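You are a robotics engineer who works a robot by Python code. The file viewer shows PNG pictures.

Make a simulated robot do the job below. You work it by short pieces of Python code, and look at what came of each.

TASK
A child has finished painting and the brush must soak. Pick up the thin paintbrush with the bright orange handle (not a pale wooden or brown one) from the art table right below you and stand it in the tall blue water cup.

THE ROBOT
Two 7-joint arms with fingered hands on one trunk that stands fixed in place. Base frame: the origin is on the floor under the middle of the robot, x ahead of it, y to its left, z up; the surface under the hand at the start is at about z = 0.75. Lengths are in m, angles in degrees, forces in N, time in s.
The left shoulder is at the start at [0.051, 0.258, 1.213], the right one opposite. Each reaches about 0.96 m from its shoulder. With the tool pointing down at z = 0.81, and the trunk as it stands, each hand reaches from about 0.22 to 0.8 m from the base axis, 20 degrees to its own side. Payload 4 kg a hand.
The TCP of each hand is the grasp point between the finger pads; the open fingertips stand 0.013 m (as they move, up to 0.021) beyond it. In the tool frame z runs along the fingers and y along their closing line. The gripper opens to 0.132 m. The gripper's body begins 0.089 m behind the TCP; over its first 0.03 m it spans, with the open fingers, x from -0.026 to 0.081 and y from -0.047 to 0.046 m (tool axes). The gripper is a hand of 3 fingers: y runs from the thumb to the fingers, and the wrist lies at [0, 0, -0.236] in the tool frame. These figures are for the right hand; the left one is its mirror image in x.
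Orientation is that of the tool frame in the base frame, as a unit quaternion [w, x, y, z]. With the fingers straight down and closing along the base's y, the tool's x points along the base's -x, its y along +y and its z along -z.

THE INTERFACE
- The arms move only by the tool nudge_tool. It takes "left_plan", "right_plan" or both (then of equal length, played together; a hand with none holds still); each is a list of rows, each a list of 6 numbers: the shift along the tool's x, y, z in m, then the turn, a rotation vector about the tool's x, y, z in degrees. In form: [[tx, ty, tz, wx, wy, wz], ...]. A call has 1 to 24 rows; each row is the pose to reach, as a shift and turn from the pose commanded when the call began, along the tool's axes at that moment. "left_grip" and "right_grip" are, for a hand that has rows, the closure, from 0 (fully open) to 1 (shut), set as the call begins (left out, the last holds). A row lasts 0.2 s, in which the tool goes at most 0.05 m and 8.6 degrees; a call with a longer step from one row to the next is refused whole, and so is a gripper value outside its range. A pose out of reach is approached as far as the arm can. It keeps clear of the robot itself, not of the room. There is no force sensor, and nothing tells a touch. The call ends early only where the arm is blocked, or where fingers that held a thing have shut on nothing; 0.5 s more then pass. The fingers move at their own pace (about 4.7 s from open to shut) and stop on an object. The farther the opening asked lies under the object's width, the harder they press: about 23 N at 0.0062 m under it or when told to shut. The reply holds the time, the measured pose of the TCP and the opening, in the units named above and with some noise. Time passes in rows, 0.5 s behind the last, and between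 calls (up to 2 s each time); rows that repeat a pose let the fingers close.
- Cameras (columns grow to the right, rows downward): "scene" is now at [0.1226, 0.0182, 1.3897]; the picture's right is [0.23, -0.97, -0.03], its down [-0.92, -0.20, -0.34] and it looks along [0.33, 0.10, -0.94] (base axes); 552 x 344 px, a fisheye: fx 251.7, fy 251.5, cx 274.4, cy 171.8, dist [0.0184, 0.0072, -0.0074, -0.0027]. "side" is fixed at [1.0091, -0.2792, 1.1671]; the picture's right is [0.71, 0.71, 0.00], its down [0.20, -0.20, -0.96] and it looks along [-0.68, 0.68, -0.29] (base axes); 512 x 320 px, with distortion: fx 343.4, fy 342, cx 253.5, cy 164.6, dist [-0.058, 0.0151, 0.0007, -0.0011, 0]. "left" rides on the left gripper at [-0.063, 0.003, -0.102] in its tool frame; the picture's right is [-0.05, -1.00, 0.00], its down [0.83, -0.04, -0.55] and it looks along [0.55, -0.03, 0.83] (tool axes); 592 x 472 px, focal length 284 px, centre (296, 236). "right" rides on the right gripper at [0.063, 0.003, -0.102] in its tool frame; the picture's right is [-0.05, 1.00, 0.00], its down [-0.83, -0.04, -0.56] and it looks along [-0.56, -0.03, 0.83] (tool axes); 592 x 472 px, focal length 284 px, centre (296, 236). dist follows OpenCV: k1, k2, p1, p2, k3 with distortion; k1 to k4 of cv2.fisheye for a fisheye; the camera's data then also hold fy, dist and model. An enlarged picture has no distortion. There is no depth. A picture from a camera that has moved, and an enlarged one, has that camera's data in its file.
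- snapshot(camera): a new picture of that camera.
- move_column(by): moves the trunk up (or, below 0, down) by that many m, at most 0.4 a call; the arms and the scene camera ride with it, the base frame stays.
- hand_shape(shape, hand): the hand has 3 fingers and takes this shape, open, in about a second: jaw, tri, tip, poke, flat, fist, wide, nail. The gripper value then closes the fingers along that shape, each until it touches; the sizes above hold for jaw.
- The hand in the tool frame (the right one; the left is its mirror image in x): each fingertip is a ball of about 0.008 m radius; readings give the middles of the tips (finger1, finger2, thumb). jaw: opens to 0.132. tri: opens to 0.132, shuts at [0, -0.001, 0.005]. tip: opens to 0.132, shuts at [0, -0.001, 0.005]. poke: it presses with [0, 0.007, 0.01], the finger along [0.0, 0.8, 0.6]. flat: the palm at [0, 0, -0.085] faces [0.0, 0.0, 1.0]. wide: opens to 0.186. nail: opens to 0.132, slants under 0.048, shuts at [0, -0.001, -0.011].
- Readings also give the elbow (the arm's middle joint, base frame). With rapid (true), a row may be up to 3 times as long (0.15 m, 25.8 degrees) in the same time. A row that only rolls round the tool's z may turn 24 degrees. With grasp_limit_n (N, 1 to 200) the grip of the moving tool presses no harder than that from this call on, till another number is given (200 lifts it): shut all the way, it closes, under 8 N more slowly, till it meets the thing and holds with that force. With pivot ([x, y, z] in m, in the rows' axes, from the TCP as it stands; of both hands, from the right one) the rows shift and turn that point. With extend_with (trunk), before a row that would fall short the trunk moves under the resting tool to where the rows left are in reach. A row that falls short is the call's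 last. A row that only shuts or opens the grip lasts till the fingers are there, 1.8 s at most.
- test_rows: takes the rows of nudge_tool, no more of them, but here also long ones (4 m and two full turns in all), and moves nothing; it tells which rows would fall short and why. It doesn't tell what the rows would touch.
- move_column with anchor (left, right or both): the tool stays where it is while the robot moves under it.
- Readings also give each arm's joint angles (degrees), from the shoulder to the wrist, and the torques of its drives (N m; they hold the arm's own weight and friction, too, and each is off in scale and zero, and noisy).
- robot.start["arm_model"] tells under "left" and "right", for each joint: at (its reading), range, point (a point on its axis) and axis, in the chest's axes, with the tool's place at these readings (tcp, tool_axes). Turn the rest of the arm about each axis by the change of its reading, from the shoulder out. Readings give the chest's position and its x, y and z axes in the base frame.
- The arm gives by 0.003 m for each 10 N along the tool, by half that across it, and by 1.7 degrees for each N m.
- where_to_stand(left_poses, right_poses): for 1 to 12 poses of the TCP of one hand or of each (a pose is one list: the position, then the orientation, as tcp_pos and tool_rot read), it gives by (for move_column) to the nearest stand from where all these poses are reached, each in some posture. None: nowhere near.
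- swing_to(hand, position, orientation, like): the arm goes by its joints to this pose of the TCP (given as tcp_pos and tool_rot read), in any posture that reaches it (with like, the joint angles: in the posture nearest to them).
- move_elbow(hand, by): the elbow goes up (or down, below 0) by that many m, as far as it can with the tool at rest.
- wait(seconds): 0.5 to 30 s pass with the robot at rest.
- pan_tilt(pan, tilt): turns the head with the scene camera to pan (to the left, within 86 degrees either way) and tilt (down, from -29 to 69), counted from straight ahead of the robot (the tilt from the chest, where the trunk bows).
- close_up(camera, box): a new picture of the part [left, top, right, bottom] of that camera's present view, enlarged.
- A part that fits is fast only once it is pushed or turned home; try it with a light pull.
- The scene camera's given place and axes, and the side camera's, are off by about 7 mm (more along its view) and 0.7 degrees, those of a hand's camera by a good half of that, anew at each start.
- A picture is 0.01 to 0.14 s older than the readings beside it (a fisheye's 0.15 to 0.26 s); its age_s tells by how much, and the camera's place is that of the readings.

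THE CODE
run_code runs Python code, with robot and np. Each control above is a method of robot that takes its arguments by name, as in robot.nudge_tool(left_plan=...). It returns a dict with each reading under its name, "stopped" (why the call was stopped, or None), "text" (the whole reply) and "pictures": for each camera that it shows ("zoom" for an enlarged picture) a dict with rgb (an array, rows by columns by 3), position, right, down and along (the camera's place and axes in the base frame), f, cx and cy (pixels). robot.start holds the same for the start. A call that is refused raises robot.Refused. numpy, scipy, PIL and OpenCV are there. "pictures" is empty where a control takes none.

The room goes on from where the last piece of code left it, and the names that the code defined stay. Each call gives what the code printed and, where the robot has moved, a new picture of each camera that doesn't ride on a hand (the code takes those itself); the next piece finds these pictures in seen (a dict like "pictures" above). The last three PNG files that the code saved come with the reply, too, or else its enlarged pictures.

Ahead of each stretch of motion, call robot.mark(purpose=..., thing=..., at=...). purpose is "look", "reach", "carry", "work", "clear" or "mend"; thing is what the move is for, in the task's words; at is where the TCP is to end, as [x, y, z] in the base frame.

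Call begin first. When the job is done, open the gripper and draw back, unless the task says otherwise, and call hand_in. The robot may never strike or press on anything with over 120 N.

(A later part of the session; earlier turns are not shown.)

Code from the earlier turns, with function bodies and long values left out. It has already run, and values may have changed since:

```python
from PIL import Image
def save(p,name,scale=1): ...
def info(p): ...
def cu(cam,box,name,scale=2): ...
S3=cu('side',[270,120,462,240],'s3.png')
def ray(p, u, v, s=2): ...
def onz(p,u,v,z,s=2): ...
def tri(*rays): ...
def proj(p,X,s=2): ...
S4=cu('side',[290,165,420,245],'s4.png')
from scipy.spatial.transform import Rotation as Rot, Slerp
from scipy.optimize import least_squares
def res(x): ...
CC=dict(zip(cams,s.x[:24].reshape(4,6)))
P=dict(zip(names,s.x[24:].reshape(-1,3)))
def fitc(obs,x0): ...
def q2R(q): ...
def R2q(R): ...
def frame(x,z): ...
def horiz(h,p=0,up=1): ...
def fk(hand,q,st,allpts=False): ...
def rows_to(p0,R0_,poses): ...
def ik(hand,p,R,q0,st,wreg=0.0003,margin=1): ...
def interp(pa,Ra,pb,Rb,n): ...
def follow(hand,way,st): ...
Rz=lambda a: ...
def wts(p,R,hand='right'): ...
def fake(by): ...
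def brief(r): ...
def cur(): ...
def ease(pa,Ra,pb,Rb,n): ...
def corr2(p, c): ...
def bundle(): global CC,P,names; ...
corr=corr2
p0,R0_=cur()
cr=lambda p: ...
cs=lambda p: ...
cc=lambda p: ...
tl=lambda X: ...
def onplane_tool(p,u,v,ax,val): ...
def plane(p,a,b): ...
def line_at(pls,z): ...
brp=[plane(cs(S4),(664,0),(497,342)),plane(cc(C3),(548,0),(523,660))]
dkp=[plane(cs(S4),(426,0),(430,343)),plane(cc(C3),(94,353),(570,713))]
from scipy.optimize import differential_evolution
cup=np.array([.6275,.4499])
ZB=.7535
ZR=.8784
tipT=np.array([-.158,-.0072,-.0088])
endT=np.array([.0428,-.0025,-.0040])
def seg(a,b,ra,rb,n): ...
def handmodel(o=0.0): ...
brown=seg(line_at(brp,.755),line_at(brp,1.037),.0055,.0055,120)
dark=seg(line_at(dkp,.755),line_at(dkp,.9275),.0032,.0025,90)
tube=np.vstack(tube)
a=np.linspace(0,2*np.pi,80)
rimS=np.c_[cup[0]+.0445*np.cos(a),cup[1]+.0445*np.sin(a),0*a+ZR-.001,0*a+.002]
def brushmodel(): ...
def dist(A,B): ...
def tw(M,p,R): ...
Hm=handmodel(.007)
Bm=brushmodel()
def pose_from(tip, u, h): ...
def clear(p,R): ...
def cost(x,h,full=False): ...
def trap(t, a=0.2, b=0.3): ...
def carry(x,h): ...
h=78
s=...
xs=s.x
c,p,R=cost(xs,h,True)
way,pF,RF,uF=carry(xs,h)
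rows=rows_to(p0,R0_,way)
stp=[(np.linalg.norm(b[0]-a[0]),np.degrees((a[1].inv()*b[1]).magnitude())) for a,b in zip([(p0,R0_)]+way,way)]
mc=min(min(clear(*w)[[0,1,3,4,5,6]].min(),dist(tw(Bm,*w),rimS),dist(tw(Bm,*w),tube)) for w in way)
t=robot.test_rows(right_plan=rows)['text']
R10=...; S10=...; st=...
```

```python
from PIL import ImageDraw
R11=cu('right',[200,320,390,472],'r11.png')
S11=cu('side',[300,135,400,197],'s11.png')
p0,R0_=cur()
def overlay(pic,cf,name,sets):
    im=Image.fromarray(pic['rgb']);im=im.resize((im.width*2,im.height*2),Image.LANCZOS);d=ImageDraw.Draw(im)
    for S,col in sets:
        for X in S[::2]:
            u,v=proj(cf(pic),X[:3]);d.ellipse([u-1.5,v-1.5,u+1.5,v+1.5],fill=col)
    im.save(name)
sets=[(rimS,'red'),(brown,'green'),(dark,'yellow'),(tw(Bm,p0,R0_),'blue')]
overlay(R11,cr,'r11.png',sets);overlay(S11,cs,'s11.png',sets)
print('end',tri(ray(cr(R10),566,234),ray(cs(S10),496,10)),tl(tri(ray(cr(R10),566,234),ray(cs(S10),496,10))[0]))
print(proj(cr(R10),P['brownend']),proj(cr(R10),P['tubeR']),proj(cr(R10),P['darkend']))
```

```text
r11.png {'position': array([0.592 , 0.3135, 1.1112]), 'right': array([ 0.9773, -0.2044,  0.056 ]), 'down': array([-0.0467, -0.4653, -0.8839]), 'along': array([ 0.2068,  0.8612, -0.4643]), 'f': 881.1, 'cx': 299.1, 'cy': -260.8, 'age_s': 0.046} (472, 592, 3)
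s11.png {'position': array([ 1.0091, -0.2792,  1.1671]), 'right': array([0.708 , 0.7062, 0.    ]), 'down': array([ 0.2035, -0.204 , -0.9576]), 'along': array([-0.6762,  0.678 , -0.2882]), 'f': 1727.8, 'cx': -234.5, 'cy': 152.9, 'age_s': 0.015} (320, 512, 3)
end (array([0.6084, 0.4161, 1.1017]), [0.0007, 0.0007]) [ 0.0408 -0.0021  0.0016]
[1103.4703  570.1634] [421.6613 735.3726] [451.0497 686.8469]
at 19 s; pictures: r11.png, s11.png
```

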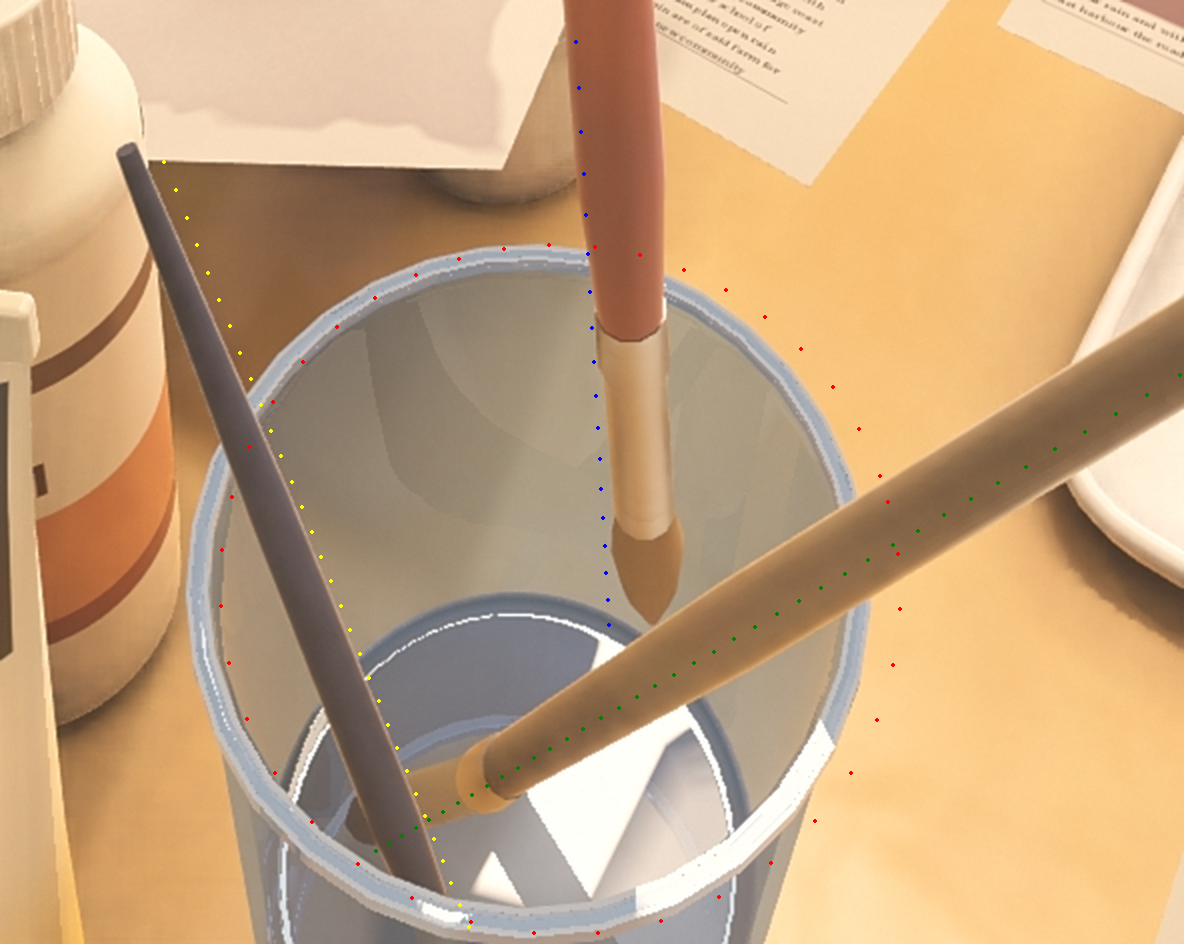

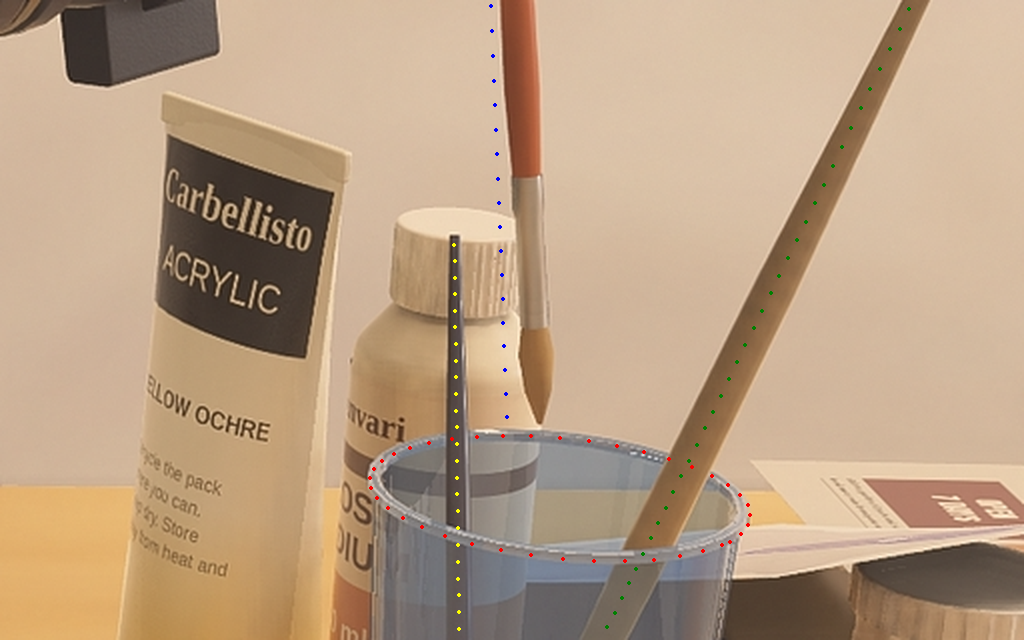

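```python
loc={'end':[(R10,566,234),(S10,496,10)],'fer':[(R11,630,320),(S11,528,176)],'tip':[(R11,655,625),(S11,540,424)],
'brownend':[(R10,1078,572),(S3,644,48)],'darkend':[(R11,127,150),(S11,454,236)],'tubeR':[(R10,411,737),(S11,351,154)],'bottle':[(R10,384,630),(S11,456,224)]}
ln=list(loc)
def res(x):
    dS=CC['side']+np.r_[x[:3],0,0,0];dR=CC['right']+np.r_[0,0,0,x[3:6]];X=dict(zip(ln,x[6:].reshape(-1,3)))
    r=list(x[:3]/.004)+list(x[3:6]/np.radians(.2))
    for n in ln:
        for (p,u,v),c in zip(loc[n],(dR,dS)):
            o,d=ray(corr(p,c),u,v);r+=list(np.cross(X[n]-o,d)/.0006)
    e,f,t=tl(X['end']),tl(X['fer']),tl(X['tip'])
    r+=[(np.linalg.norm(e-t)-.2008)/.0007]+list((f-(t+(e-t)*.3))/.0007)
    m=e+(t-e)*e[0]/(e[0]-t[0]);r+=[(m[2]+.005)/.001]
    return np.array(r)
X0=np.array([tri(ray(cr(loc[n][0][0]),*loc[n][0][1:]),ray(cs(loc[n][1][0]),*loc[n][1][1:]))[0] for n in ln])
s=least_squares(res,np.r_[np.zeros(6),X0.ravel()]);print(s.cost,s.x[:6])
dS=CC['side']+np.r_[s.x[:3],0,0,0];dR=CC['right']+np.r_[0,0,0,s.x[3:6]];Q=dict(zip(ln,s.x[6:].reshape(-1,3)))
cs2=lambda p:corr(p,dS);cr2=lambda p:corr(p,dR)
for n in ln: print(n,Q[n],tl(Q[n]),Q[n]-P[n] if n in('brownend','darkend','tubeR','bottle') else '')
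obs=[(cr2(R11),u,v) for u,v in [(530,256),(380,297),(228,462),(203,590),(250,780),(380,885),(540,922),(700,880),(825,735),(858,620),(800,395),(690,295)]]+[(cs2(S11),u,v) for u,v in [(371,477),(410,446),(500,433),(620,446),(725,482),(748,517),(700,550),(600,561),(490,546),(400,512)]]
f=lambda x:[np.linalg.norm(onz(p,u,v,x[2])[:2]-x[:2])-x[3] for p,u,v in obs]
s2_=least_squares(f,[.62,.45,.878,.044]);print('rim',s2_.x,np.abs(s2_.fun).max())
brp2=[plane(cs2(S4),(664,0),(497,342)),plane(cr2(R11),(1184,354),(505,765))]
dkp2=[plane(cs2(S4),(426,0),(430,343)),plane(cr2(R11),(127,150),(416,875))]
for z in (.755,.8,.878,.92,1.037): print(z,line_at(brp2,z),line_at(dkp2,z))
```

```text
1.3377723635872323 [-0.0028  0.0006  0.002  -0.0009 -0.0007  0.    ]
end [0.6076 0.411  1.1015] [ 0.0412 -0.0018 -0.0036] 
fer [0.6246 0.4195 0.962 ] [-0.0996 -0.0021 -0.0068] 
tip [0.6318 0.4231 0.9025] [-0.1596 -0.0022 -0.0084] 
brownend [0.7255 0.3927 1.0352] [-0.0378  0.1095 -0.0051] [-0.0044  0.0018 -0.0017]
darkend [0.5738 0.479  0.9258] [-0.1339 -0.0678  0.0371] [-0.0044  0.0008 -0.0017]
tubeR [0.568  0.4367 0.9539] [-0.1019 -0.0615 -0.0022] [-0.0037  0.0013 -0.0022]
bottle [0.5458 0.5286 0.9138] [-0.1463 -0.1066  0.0786] [-0.0035 -0.0012 -0.0017]
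rim [0.6236 0.4506 0.8761 0.0438] 0.0018188722218875006
0.755 [0.6011 0.4719 0.755 ] [0.6236 0.4251 0.755 ]
0.8 [0.621  0.4591 0.8   ] [0.6106 0.439  0.8   ]
0.878 [0.6557 0.4369 0.878 ] [0.5881 0.4632 0.878 ]
0.92 [0.6743 0.425  0.92  ] [0.576  0.4762 0.92  ]
1.037 [0.7263 0.3918 1.037 ] [0.5422 0.5124 1.037 ]
at 19 s; pictures: none, as the robot has not moved
```

```python
cup=np.array([.6236,.4506]);ZB=.752;ZR=.877
tipT=tl(Q['tip']);endT=tl(Q['end']);Bm=brushmodel()
brown[:,:3]=seg(line_at(brp2,.755),line_at(brp2,1.035),0,0,120)[:,:3]
dark=seg(line_at(dkp2,.753)+[.001,-.002,0],line_at(dkp2,.926),.0032,.0025,90)
tube[:,:3]+=[-.0037,.0013,-.002]
s=differential_evolution(cost,[(-.01,.03),(-.03,.005),(-.3,.2),(-.085,.2)],args=(78,),seed=0,maxiter=30,popsize=8,polish=False)
xs=s.x;c,pF,RF=cost(xs,78,True);uF=np.r_[xs[2:4],1];uF/=np.linalg.norm(uF)
print(xs,c,pF,np.degrees((R0_.inv()*RF).as_rotvec()))
D=(p0[2]-pF[2])/uF[2];off=p0-(pF+uF*D);print(D,off)
sl=Slerp([0,1],Rot.concatenate([R0_,RF]));way=[]
for t in np.linspace(0,1,17)[1:]:
    k=trap(t,.2,.45);b=min(1,k/.2);way.append((pF+uF*D*(1-k)+off*(1-b),sl(b)))
cm=np.min([clear(*w) for w in way],axis=0);print(cm)
rows=rows_to(p0,R0_,way);t=robot.test_rows(right_plan=rows)['text'];print(t)
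if cm.min()>.008 and t.startswith('every'):
    robot.mark(purpose='carry',thing='thin paintbrush with the bright orange handle',at=pF.tolist())
    r=robot.nudge_tool(right_plan=rows); st=r; brief(r)
    R12=robot.snapshot(camera='right')['pictures']['right'];save(R12,'r12.png',2)
    S12=cu('side',[255,120,447,240],'s12.png')
```

```text
[ 0.015  -0.0141 -0.1107 -0.0838] [0.011  0.011  0.011  0.0137 0.0389 0.011  0.0129] [0.6238 0.4273 0.9139] [0.0728 1.1522 0.858 ]
0.14891492766596853 [0.0079 0.0025 0.    ]
[0.0109 0.011  0.011  0.0137 0.0389 0.0108 0.0129]
every row is in reach
right fingertips at the last pose, as now bent (base frame): [[0.628, 0.416, 0.925], [0.632, 0.419, 0.901], [0.612, 0.419, 0.911]]
stopped None
time 23.7
right_tcp_pos [0.6251, 0.4295, 0.9137]
right_tool_rot [-0.448, 0.491, 0.443, 0.602]
right_opening 0.0004
right_fingertips [[0.0117, 0.0071, -0.0102], [-0.0118, 0.0082, -0.0108], [0.0001, -0.0113, -0.0123]]
right_joint angles [84.2, -15.0, -69.6, 79.1, 37.4, -11.3, 96.8]
right_joint torques [21.68, -12.52, 7.61, 4.75, -1.19, 0.86, 0.2]
right_elbow [0.4369, -0.1382, 0.7736]
left_tcp_pos [0.3798, 0.4234, 0.9144]
chest position [0.1313, 0.0025, 0.96]
s12.png {'position': array([ 1.0091, -0.2792,  1.1671]), 'right': array([0.708 , 0.7062, 0.    ]), 'down': array([ 0.2035, -0.204 , -0.9576]), 'along': array([-0.6762,  0.678 , -0.2882]), 'f': 893.3, 'cx': -3.3, 'cy': 119.0, 'age_s': 0.023} (320, 512, 3)
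at 24 s; pictures: scene, side, r12.png, s12.png
```

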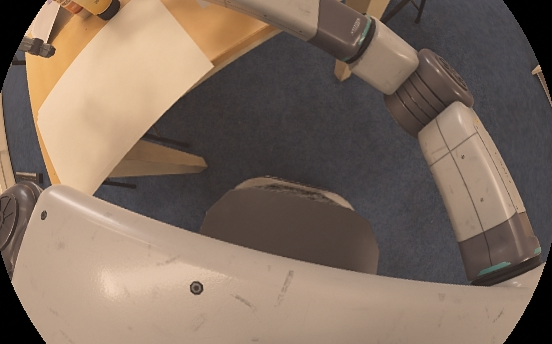

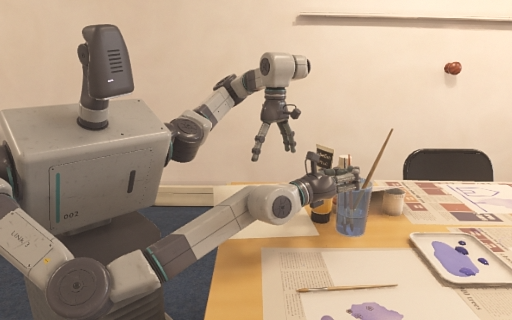

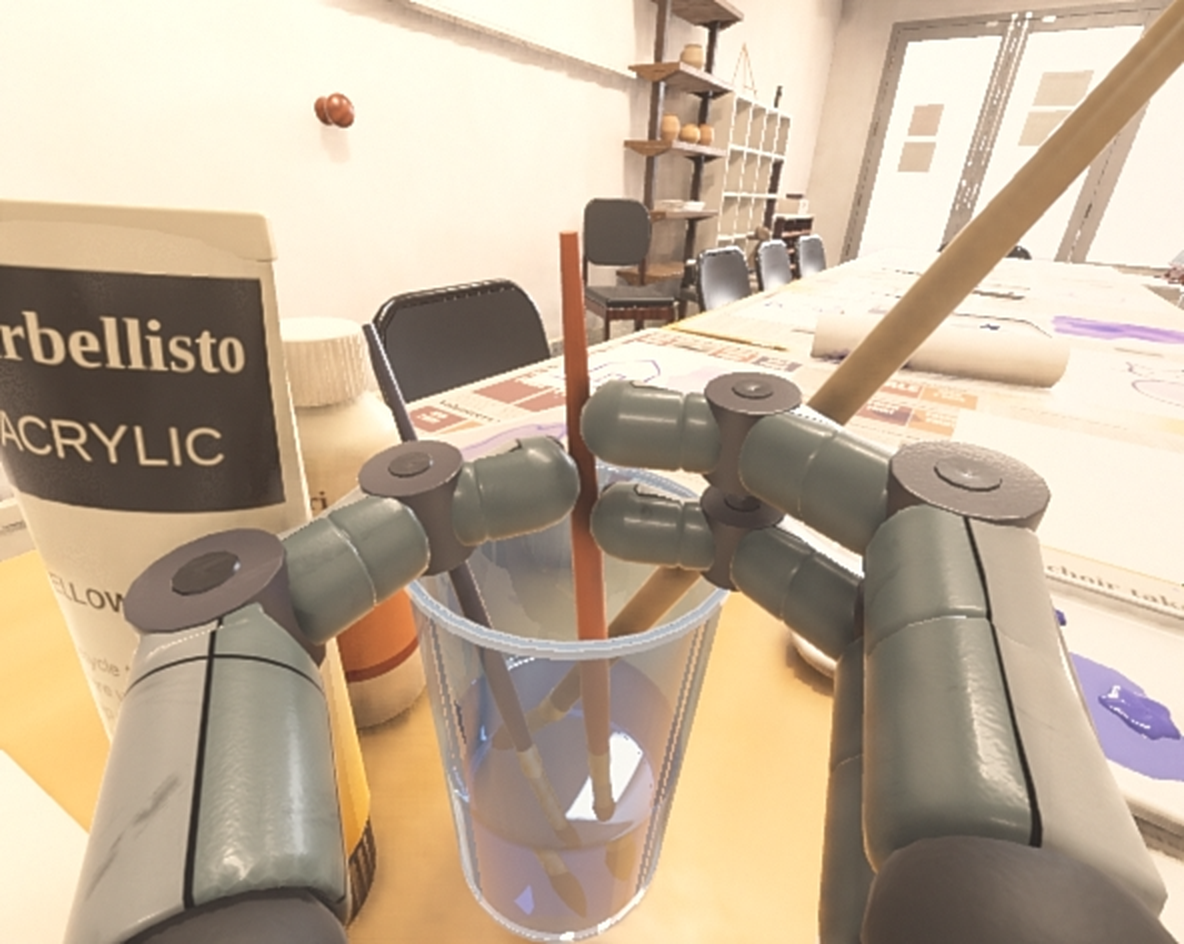

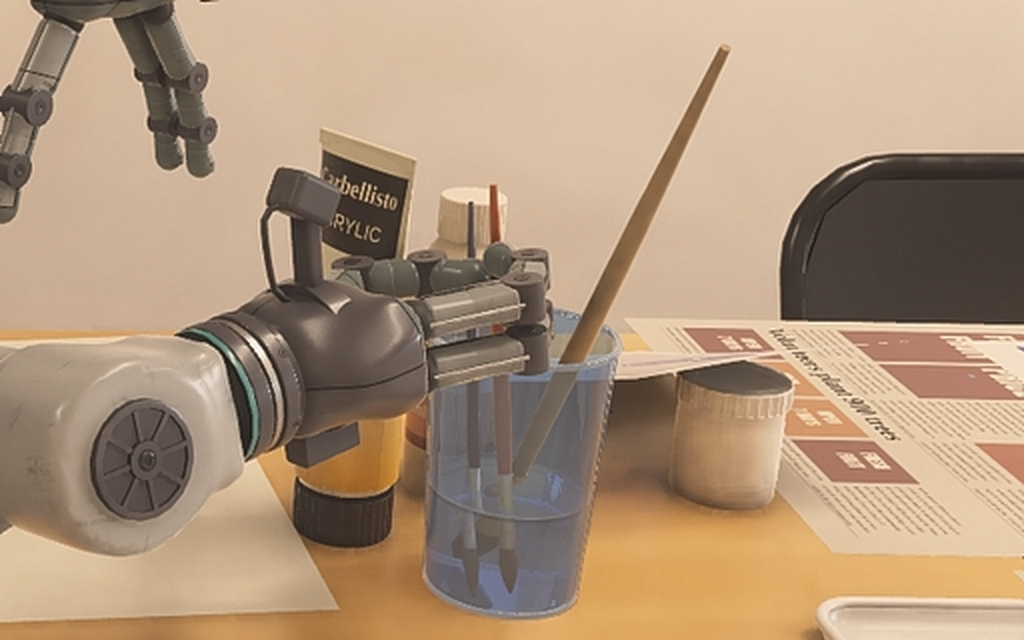

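```python
robot.mark(purpose='clear',thing='thin paintbrush with the bright orange handle',at=[0.58,0.27,1.03])
r=robot.nudge_tool(right_plan=[[0,0,0,0,0,0]],right_grip=0.85); st=r; brief(r)
R13=robot.snapshot(camera='right')['pictures']['right'];save(R13,'r13.png',2)
S13=cu('side',[255,120,447,240],'s13.png')
```

```text
stopped None
time 25.0
right_tcp_pos [0.6251, 0.4295, 0.9137]
right_tool_rot [-0.448, 0.491, 0.444, 0.601]
right_opening 0.0183
right_fingertips [[0.0115, 0.0176, -0.0099], [-0.0121, 0.0178, -0.0109], [-0.0003, -0.019, -0.0119]]
right_joint angles [84.2, -15.0, -69.6, 79.1, 37.4, -11.3, 96.8]
right_joint torques [22.35, -12.88, 6.45, 4.84, -1.07, 1.03, 0.2]
right_elbow [0.434, -0.1414, 0.776]
left_tcp_pos [0.3798, 0.4234, 0.9144]
chest position [0.1314, 0.0025, 0.96]
s13.png {'position': array([ 1.0091, -0.2792,  1.1671]), 'right': array([0.708 , 0.7062, 0.    ]), 'down': array([ 0.2035, -0.204 , -0.9576]), 'along': array([-0.6762,  0.678 , -0.2882]), 'f': 893.3, 'cx': -3.3, 'cy': 119.0, 'age_s': 0.042} (320, 512, 3)
at 25 s; pictures: scene, side, r13.png, s13.png
```

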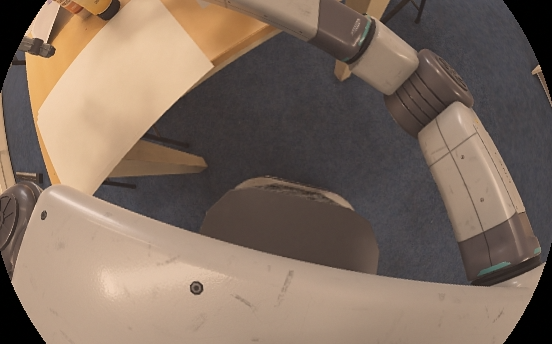

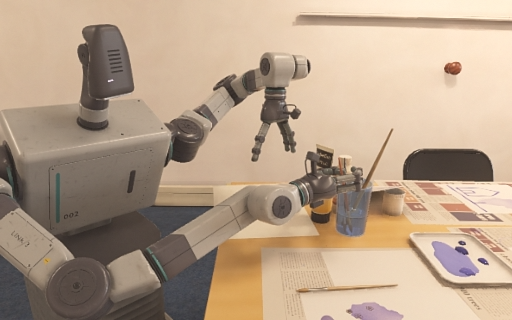

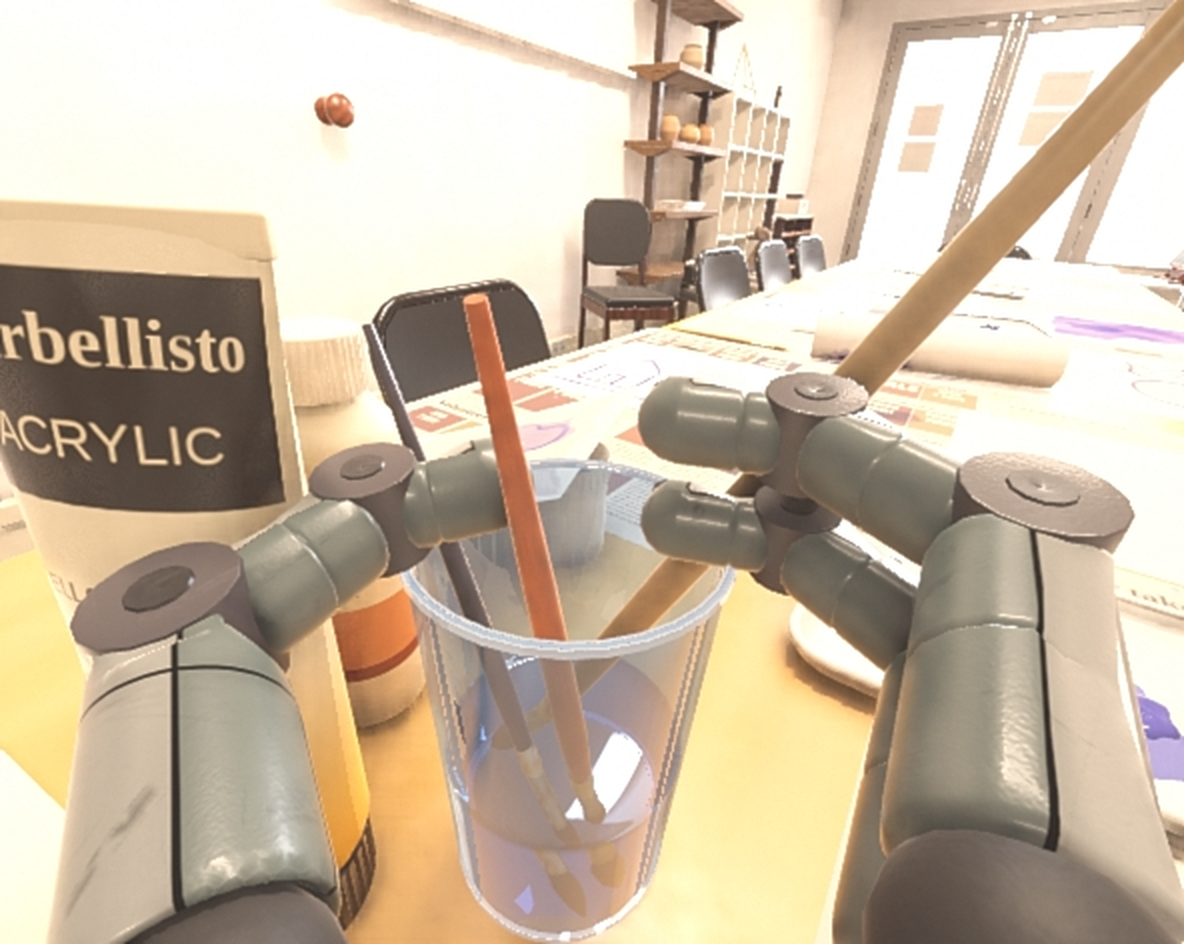

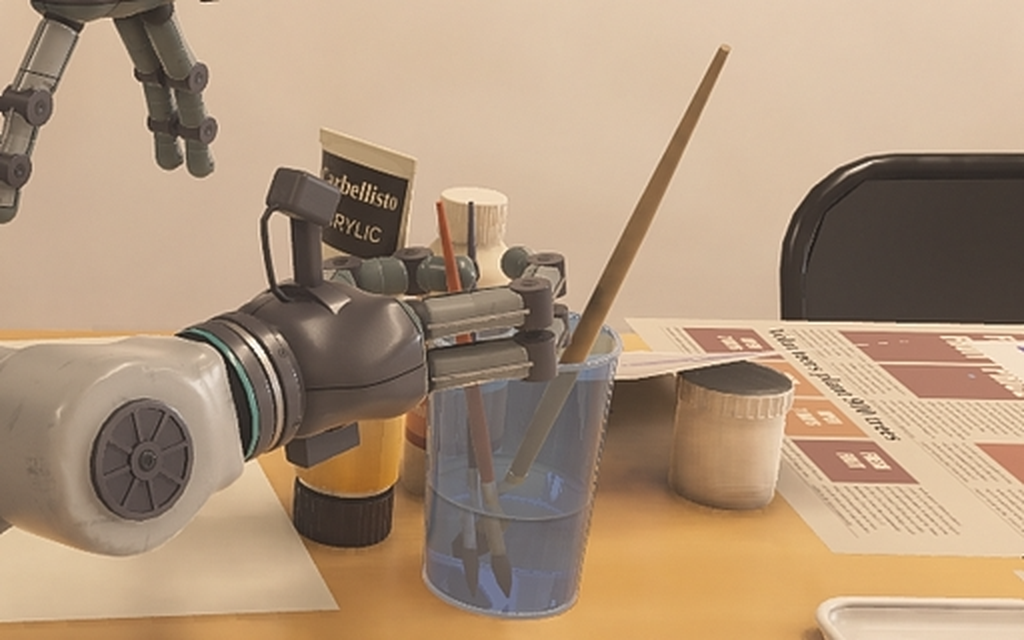

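```python
p0,R0_=cur()
E=tri(ray(cr2(R13),475,299),ray(cs2(S13),440,203));print(E,tl(E[0]))
op=[plane(cr2(R13),(475,299),(549,630)),plane(cs2(S13),(440,203),(487,480))]
a,b=line_at(op,.755),line_at(op,E[0][2]);print(a,b);ub=(b-a)/np.linalg.norm(b-a)
ours=seg(a,b,.004,.0025,80)
Hm=handmodel(.009)
best=None
for ux in np.linspace(-.2,0,9):
  for uy in np.linspace(-.3,-.05,6):
    u=np.array([ux,uy,1.]);c=np.min([[dist(tw(Hm,p0+u*d,R0_),O) for O in (ours,brown,tube,rimS)] for d in np.linspace(.01,.08,8)],axis=0)
    if best is None or c.min()>best[0].min(): best=(c,u)
print(best);u=best[1]
back=-R0_.apply([0,0,1]);back[2]=0;back/=np.linalg.norm(back)
pp=[p0+u*d for d in (.005,.015,.029,.045,.061,.076)]
top=pp[-1]
pp+=[top+np.array([0,0,z])+back*k for z,k in ((.012,.011),(.019,.03),(.022,.055),(.023,.08))]
way=[(p,R0_) for p in pp]
cm=np.array([[dist(tw(Hm,*w),O) for O in (ours,brown,tube,rimS)] for w in [(p0,R0_)]+way]);print(cm)
print(robot.test_rows(right_plan=rows_to(p0,R0_,way))['text'])
```

```text
(array([0.6002, 0.4047, 0.9468]), [0.0014, 0.0014]) [ 0.0381 -0.0161 -0.0248]
[0.6323 0.437  0.755 ] [0.6002 0.4044 0.9468]
(array([0.0012, 0.0119, 0.0063, 0.0229]), array([-0.2 , -0.05,  1.  ]))
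[[-0.0002  0.0105  0.0091  0.013 ]
 [ 0.0005  0.0111  0.0084  0.0179]
 [ 0.0018  0.0129  0.0073  0.0279]
 [ 0.0036  0.0173  0.0063  0.0418]
 [ 0.0069  0.0241  0.0069  0.0577]
 [ 0.0184  0.032   0.0118  0.0735]
 [ 0.0296  0.0398  0.0229  0.0883]
 [ 0.0376  0.049   0.0391  0.1014]
 [ 0.0463  0.0618  0.0572  0.1107]
 [ 0.0601  0.0801  0.0786  0.1205]
 [ 0.0778  0.1004  0.1004  0.1323]]
every row is in reach
right fingertips at the last pose, as now bent (base frame): [[0.607, 0.331, 1.024], [0.611, 0.333, 1.001], [0.573, 0.338, 1.009]]
at 25 s; pictures: scene, side
```

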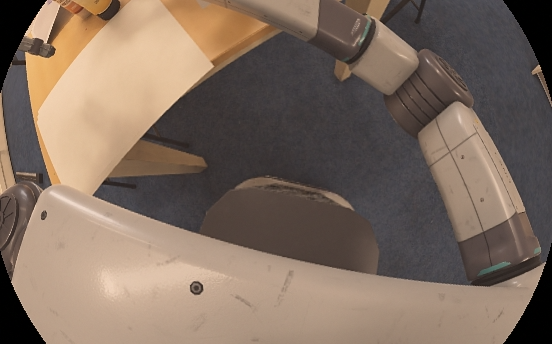

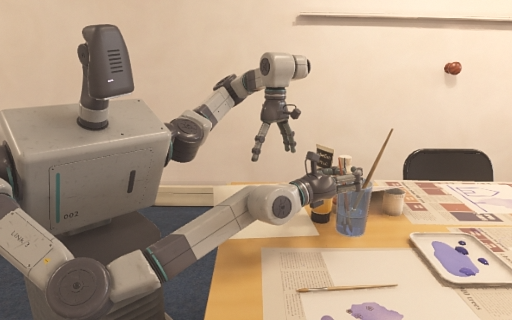

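```python
u=np.array([-.1,-.05,1.])
pp=[p0+u*d for d in (.005,.015,.029,.045,.061,.076)];top=pp[-1]
pp+=[top+np.array([0,0,z])+back*k for z,k in ((.012,.011),(.019,.03),(.022,.055),(.023,.075))]
way=[(p,R0_) for p in pp]
cm=np.array([[dist(tw(Hm,*w),O) for O in (ours,brown,tube,rimS)] for w in way]);print(cm.min(axis=0))
if cm[:,0].min()>-.0003 and cm[:,1:].min()>.006:
    goal=pp[-1]+back*.07+[0,0,.01]
    robot.mark(purpose='clear',thing='thin paintbrush with the bright orange handle',at=goal.tolist())
    r=robot.nudge_tool(right_plan=rows_to(p0,R0_,way)); st=r
    if r['stopped'] is None:
        p0,R0_=cur()
        r=robot.nudge_tool(right_plan=rows_to(p0,R0_,ease(p0,R0_,goal,R0_,10)),right_grip=0.0); st=r
    brief(r)
    R14=robot.snapshot(camera='right')['pictures']['right'];save(R14,'r14.png',2)
    S14=cu('side',[270,120,462,240],'s14.png')
```

```text
[0.0004 0.0108 0.0079 0.018 ]
stopped None
time 29.7
right_tcp_pos [0.5911, 0.2831, 1.0227]
right_tool_rot [-0.449, 0.49, 0.444, 0.601]
right_opening 0.1313
right_fingertips [[0.012, 0.0745, 0.0055], [-0.0123, 0.0746, 0.0049], [-0.0003, -0.0747, 0.004]]
right_joint angles [86.8, 4.1, -61.0, 110.8, 38.6, -27.9, 107.3]
right_joint torques [21.26, -6.6, 8.74, 1.5, -0.92, 1.04, 0.11]
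right_elbow [0.4621, -0.2576, 0.7808]
left_tcp_pos [0.3798, 0.4234, 0.9144]
chest position [0.1308, 0.0023, 0.9608]
s14.png {'position': array([ 1.0091, -0.2792,  1.1671]), 'right': array([0.708 , 0.7062, 0.    ]), 'down': array([ 0.2035, -0.204 , -0.9576]), 'along': array([-0.6762,  0.678 , -0.2882]), 'f': 891.4, 'cx': -42.8, 'cy': 119.0, 'age_s': 0.018} (320, 512, 3)
at 30 s; pictures: scene, side, r14.png, s14.png
```

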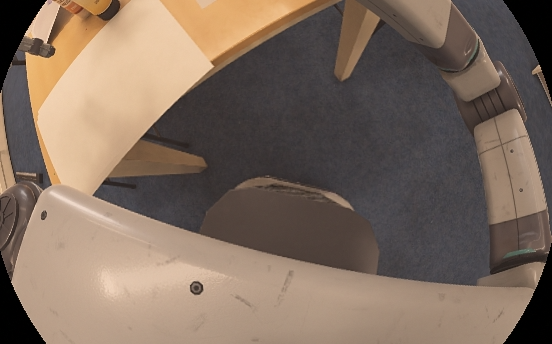

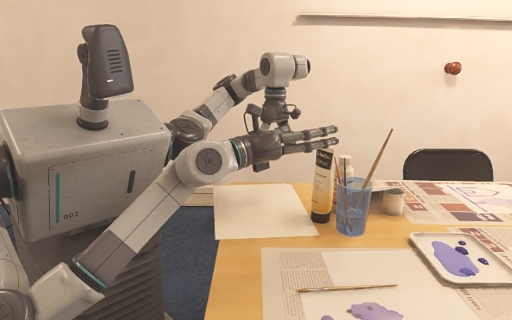

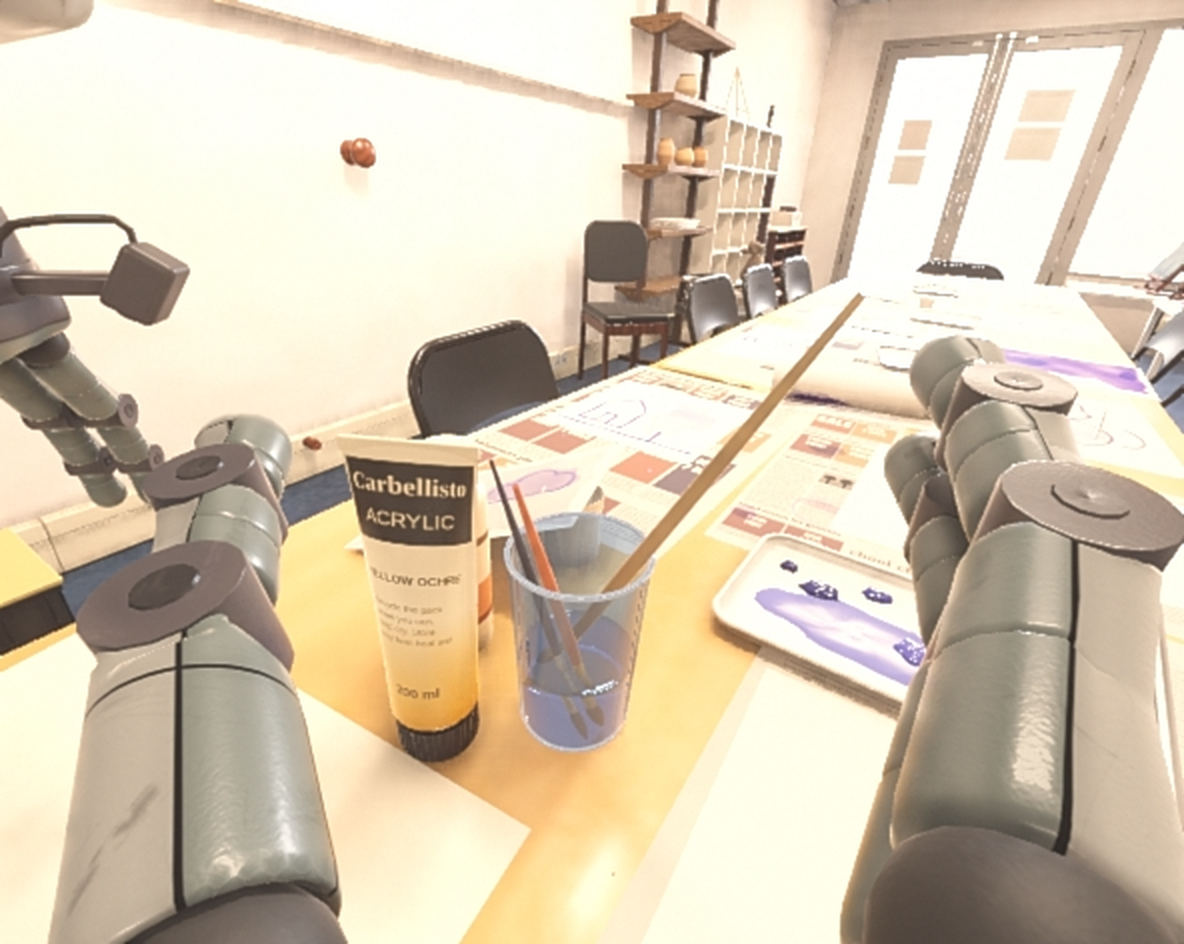

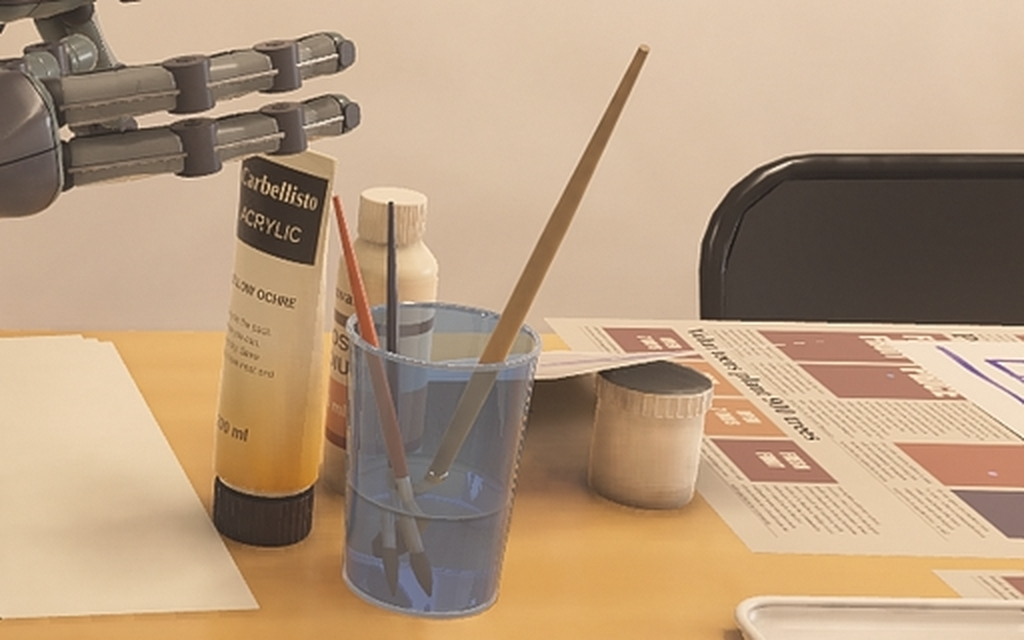

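Request:
hand_in()

```text
Handed in.
```

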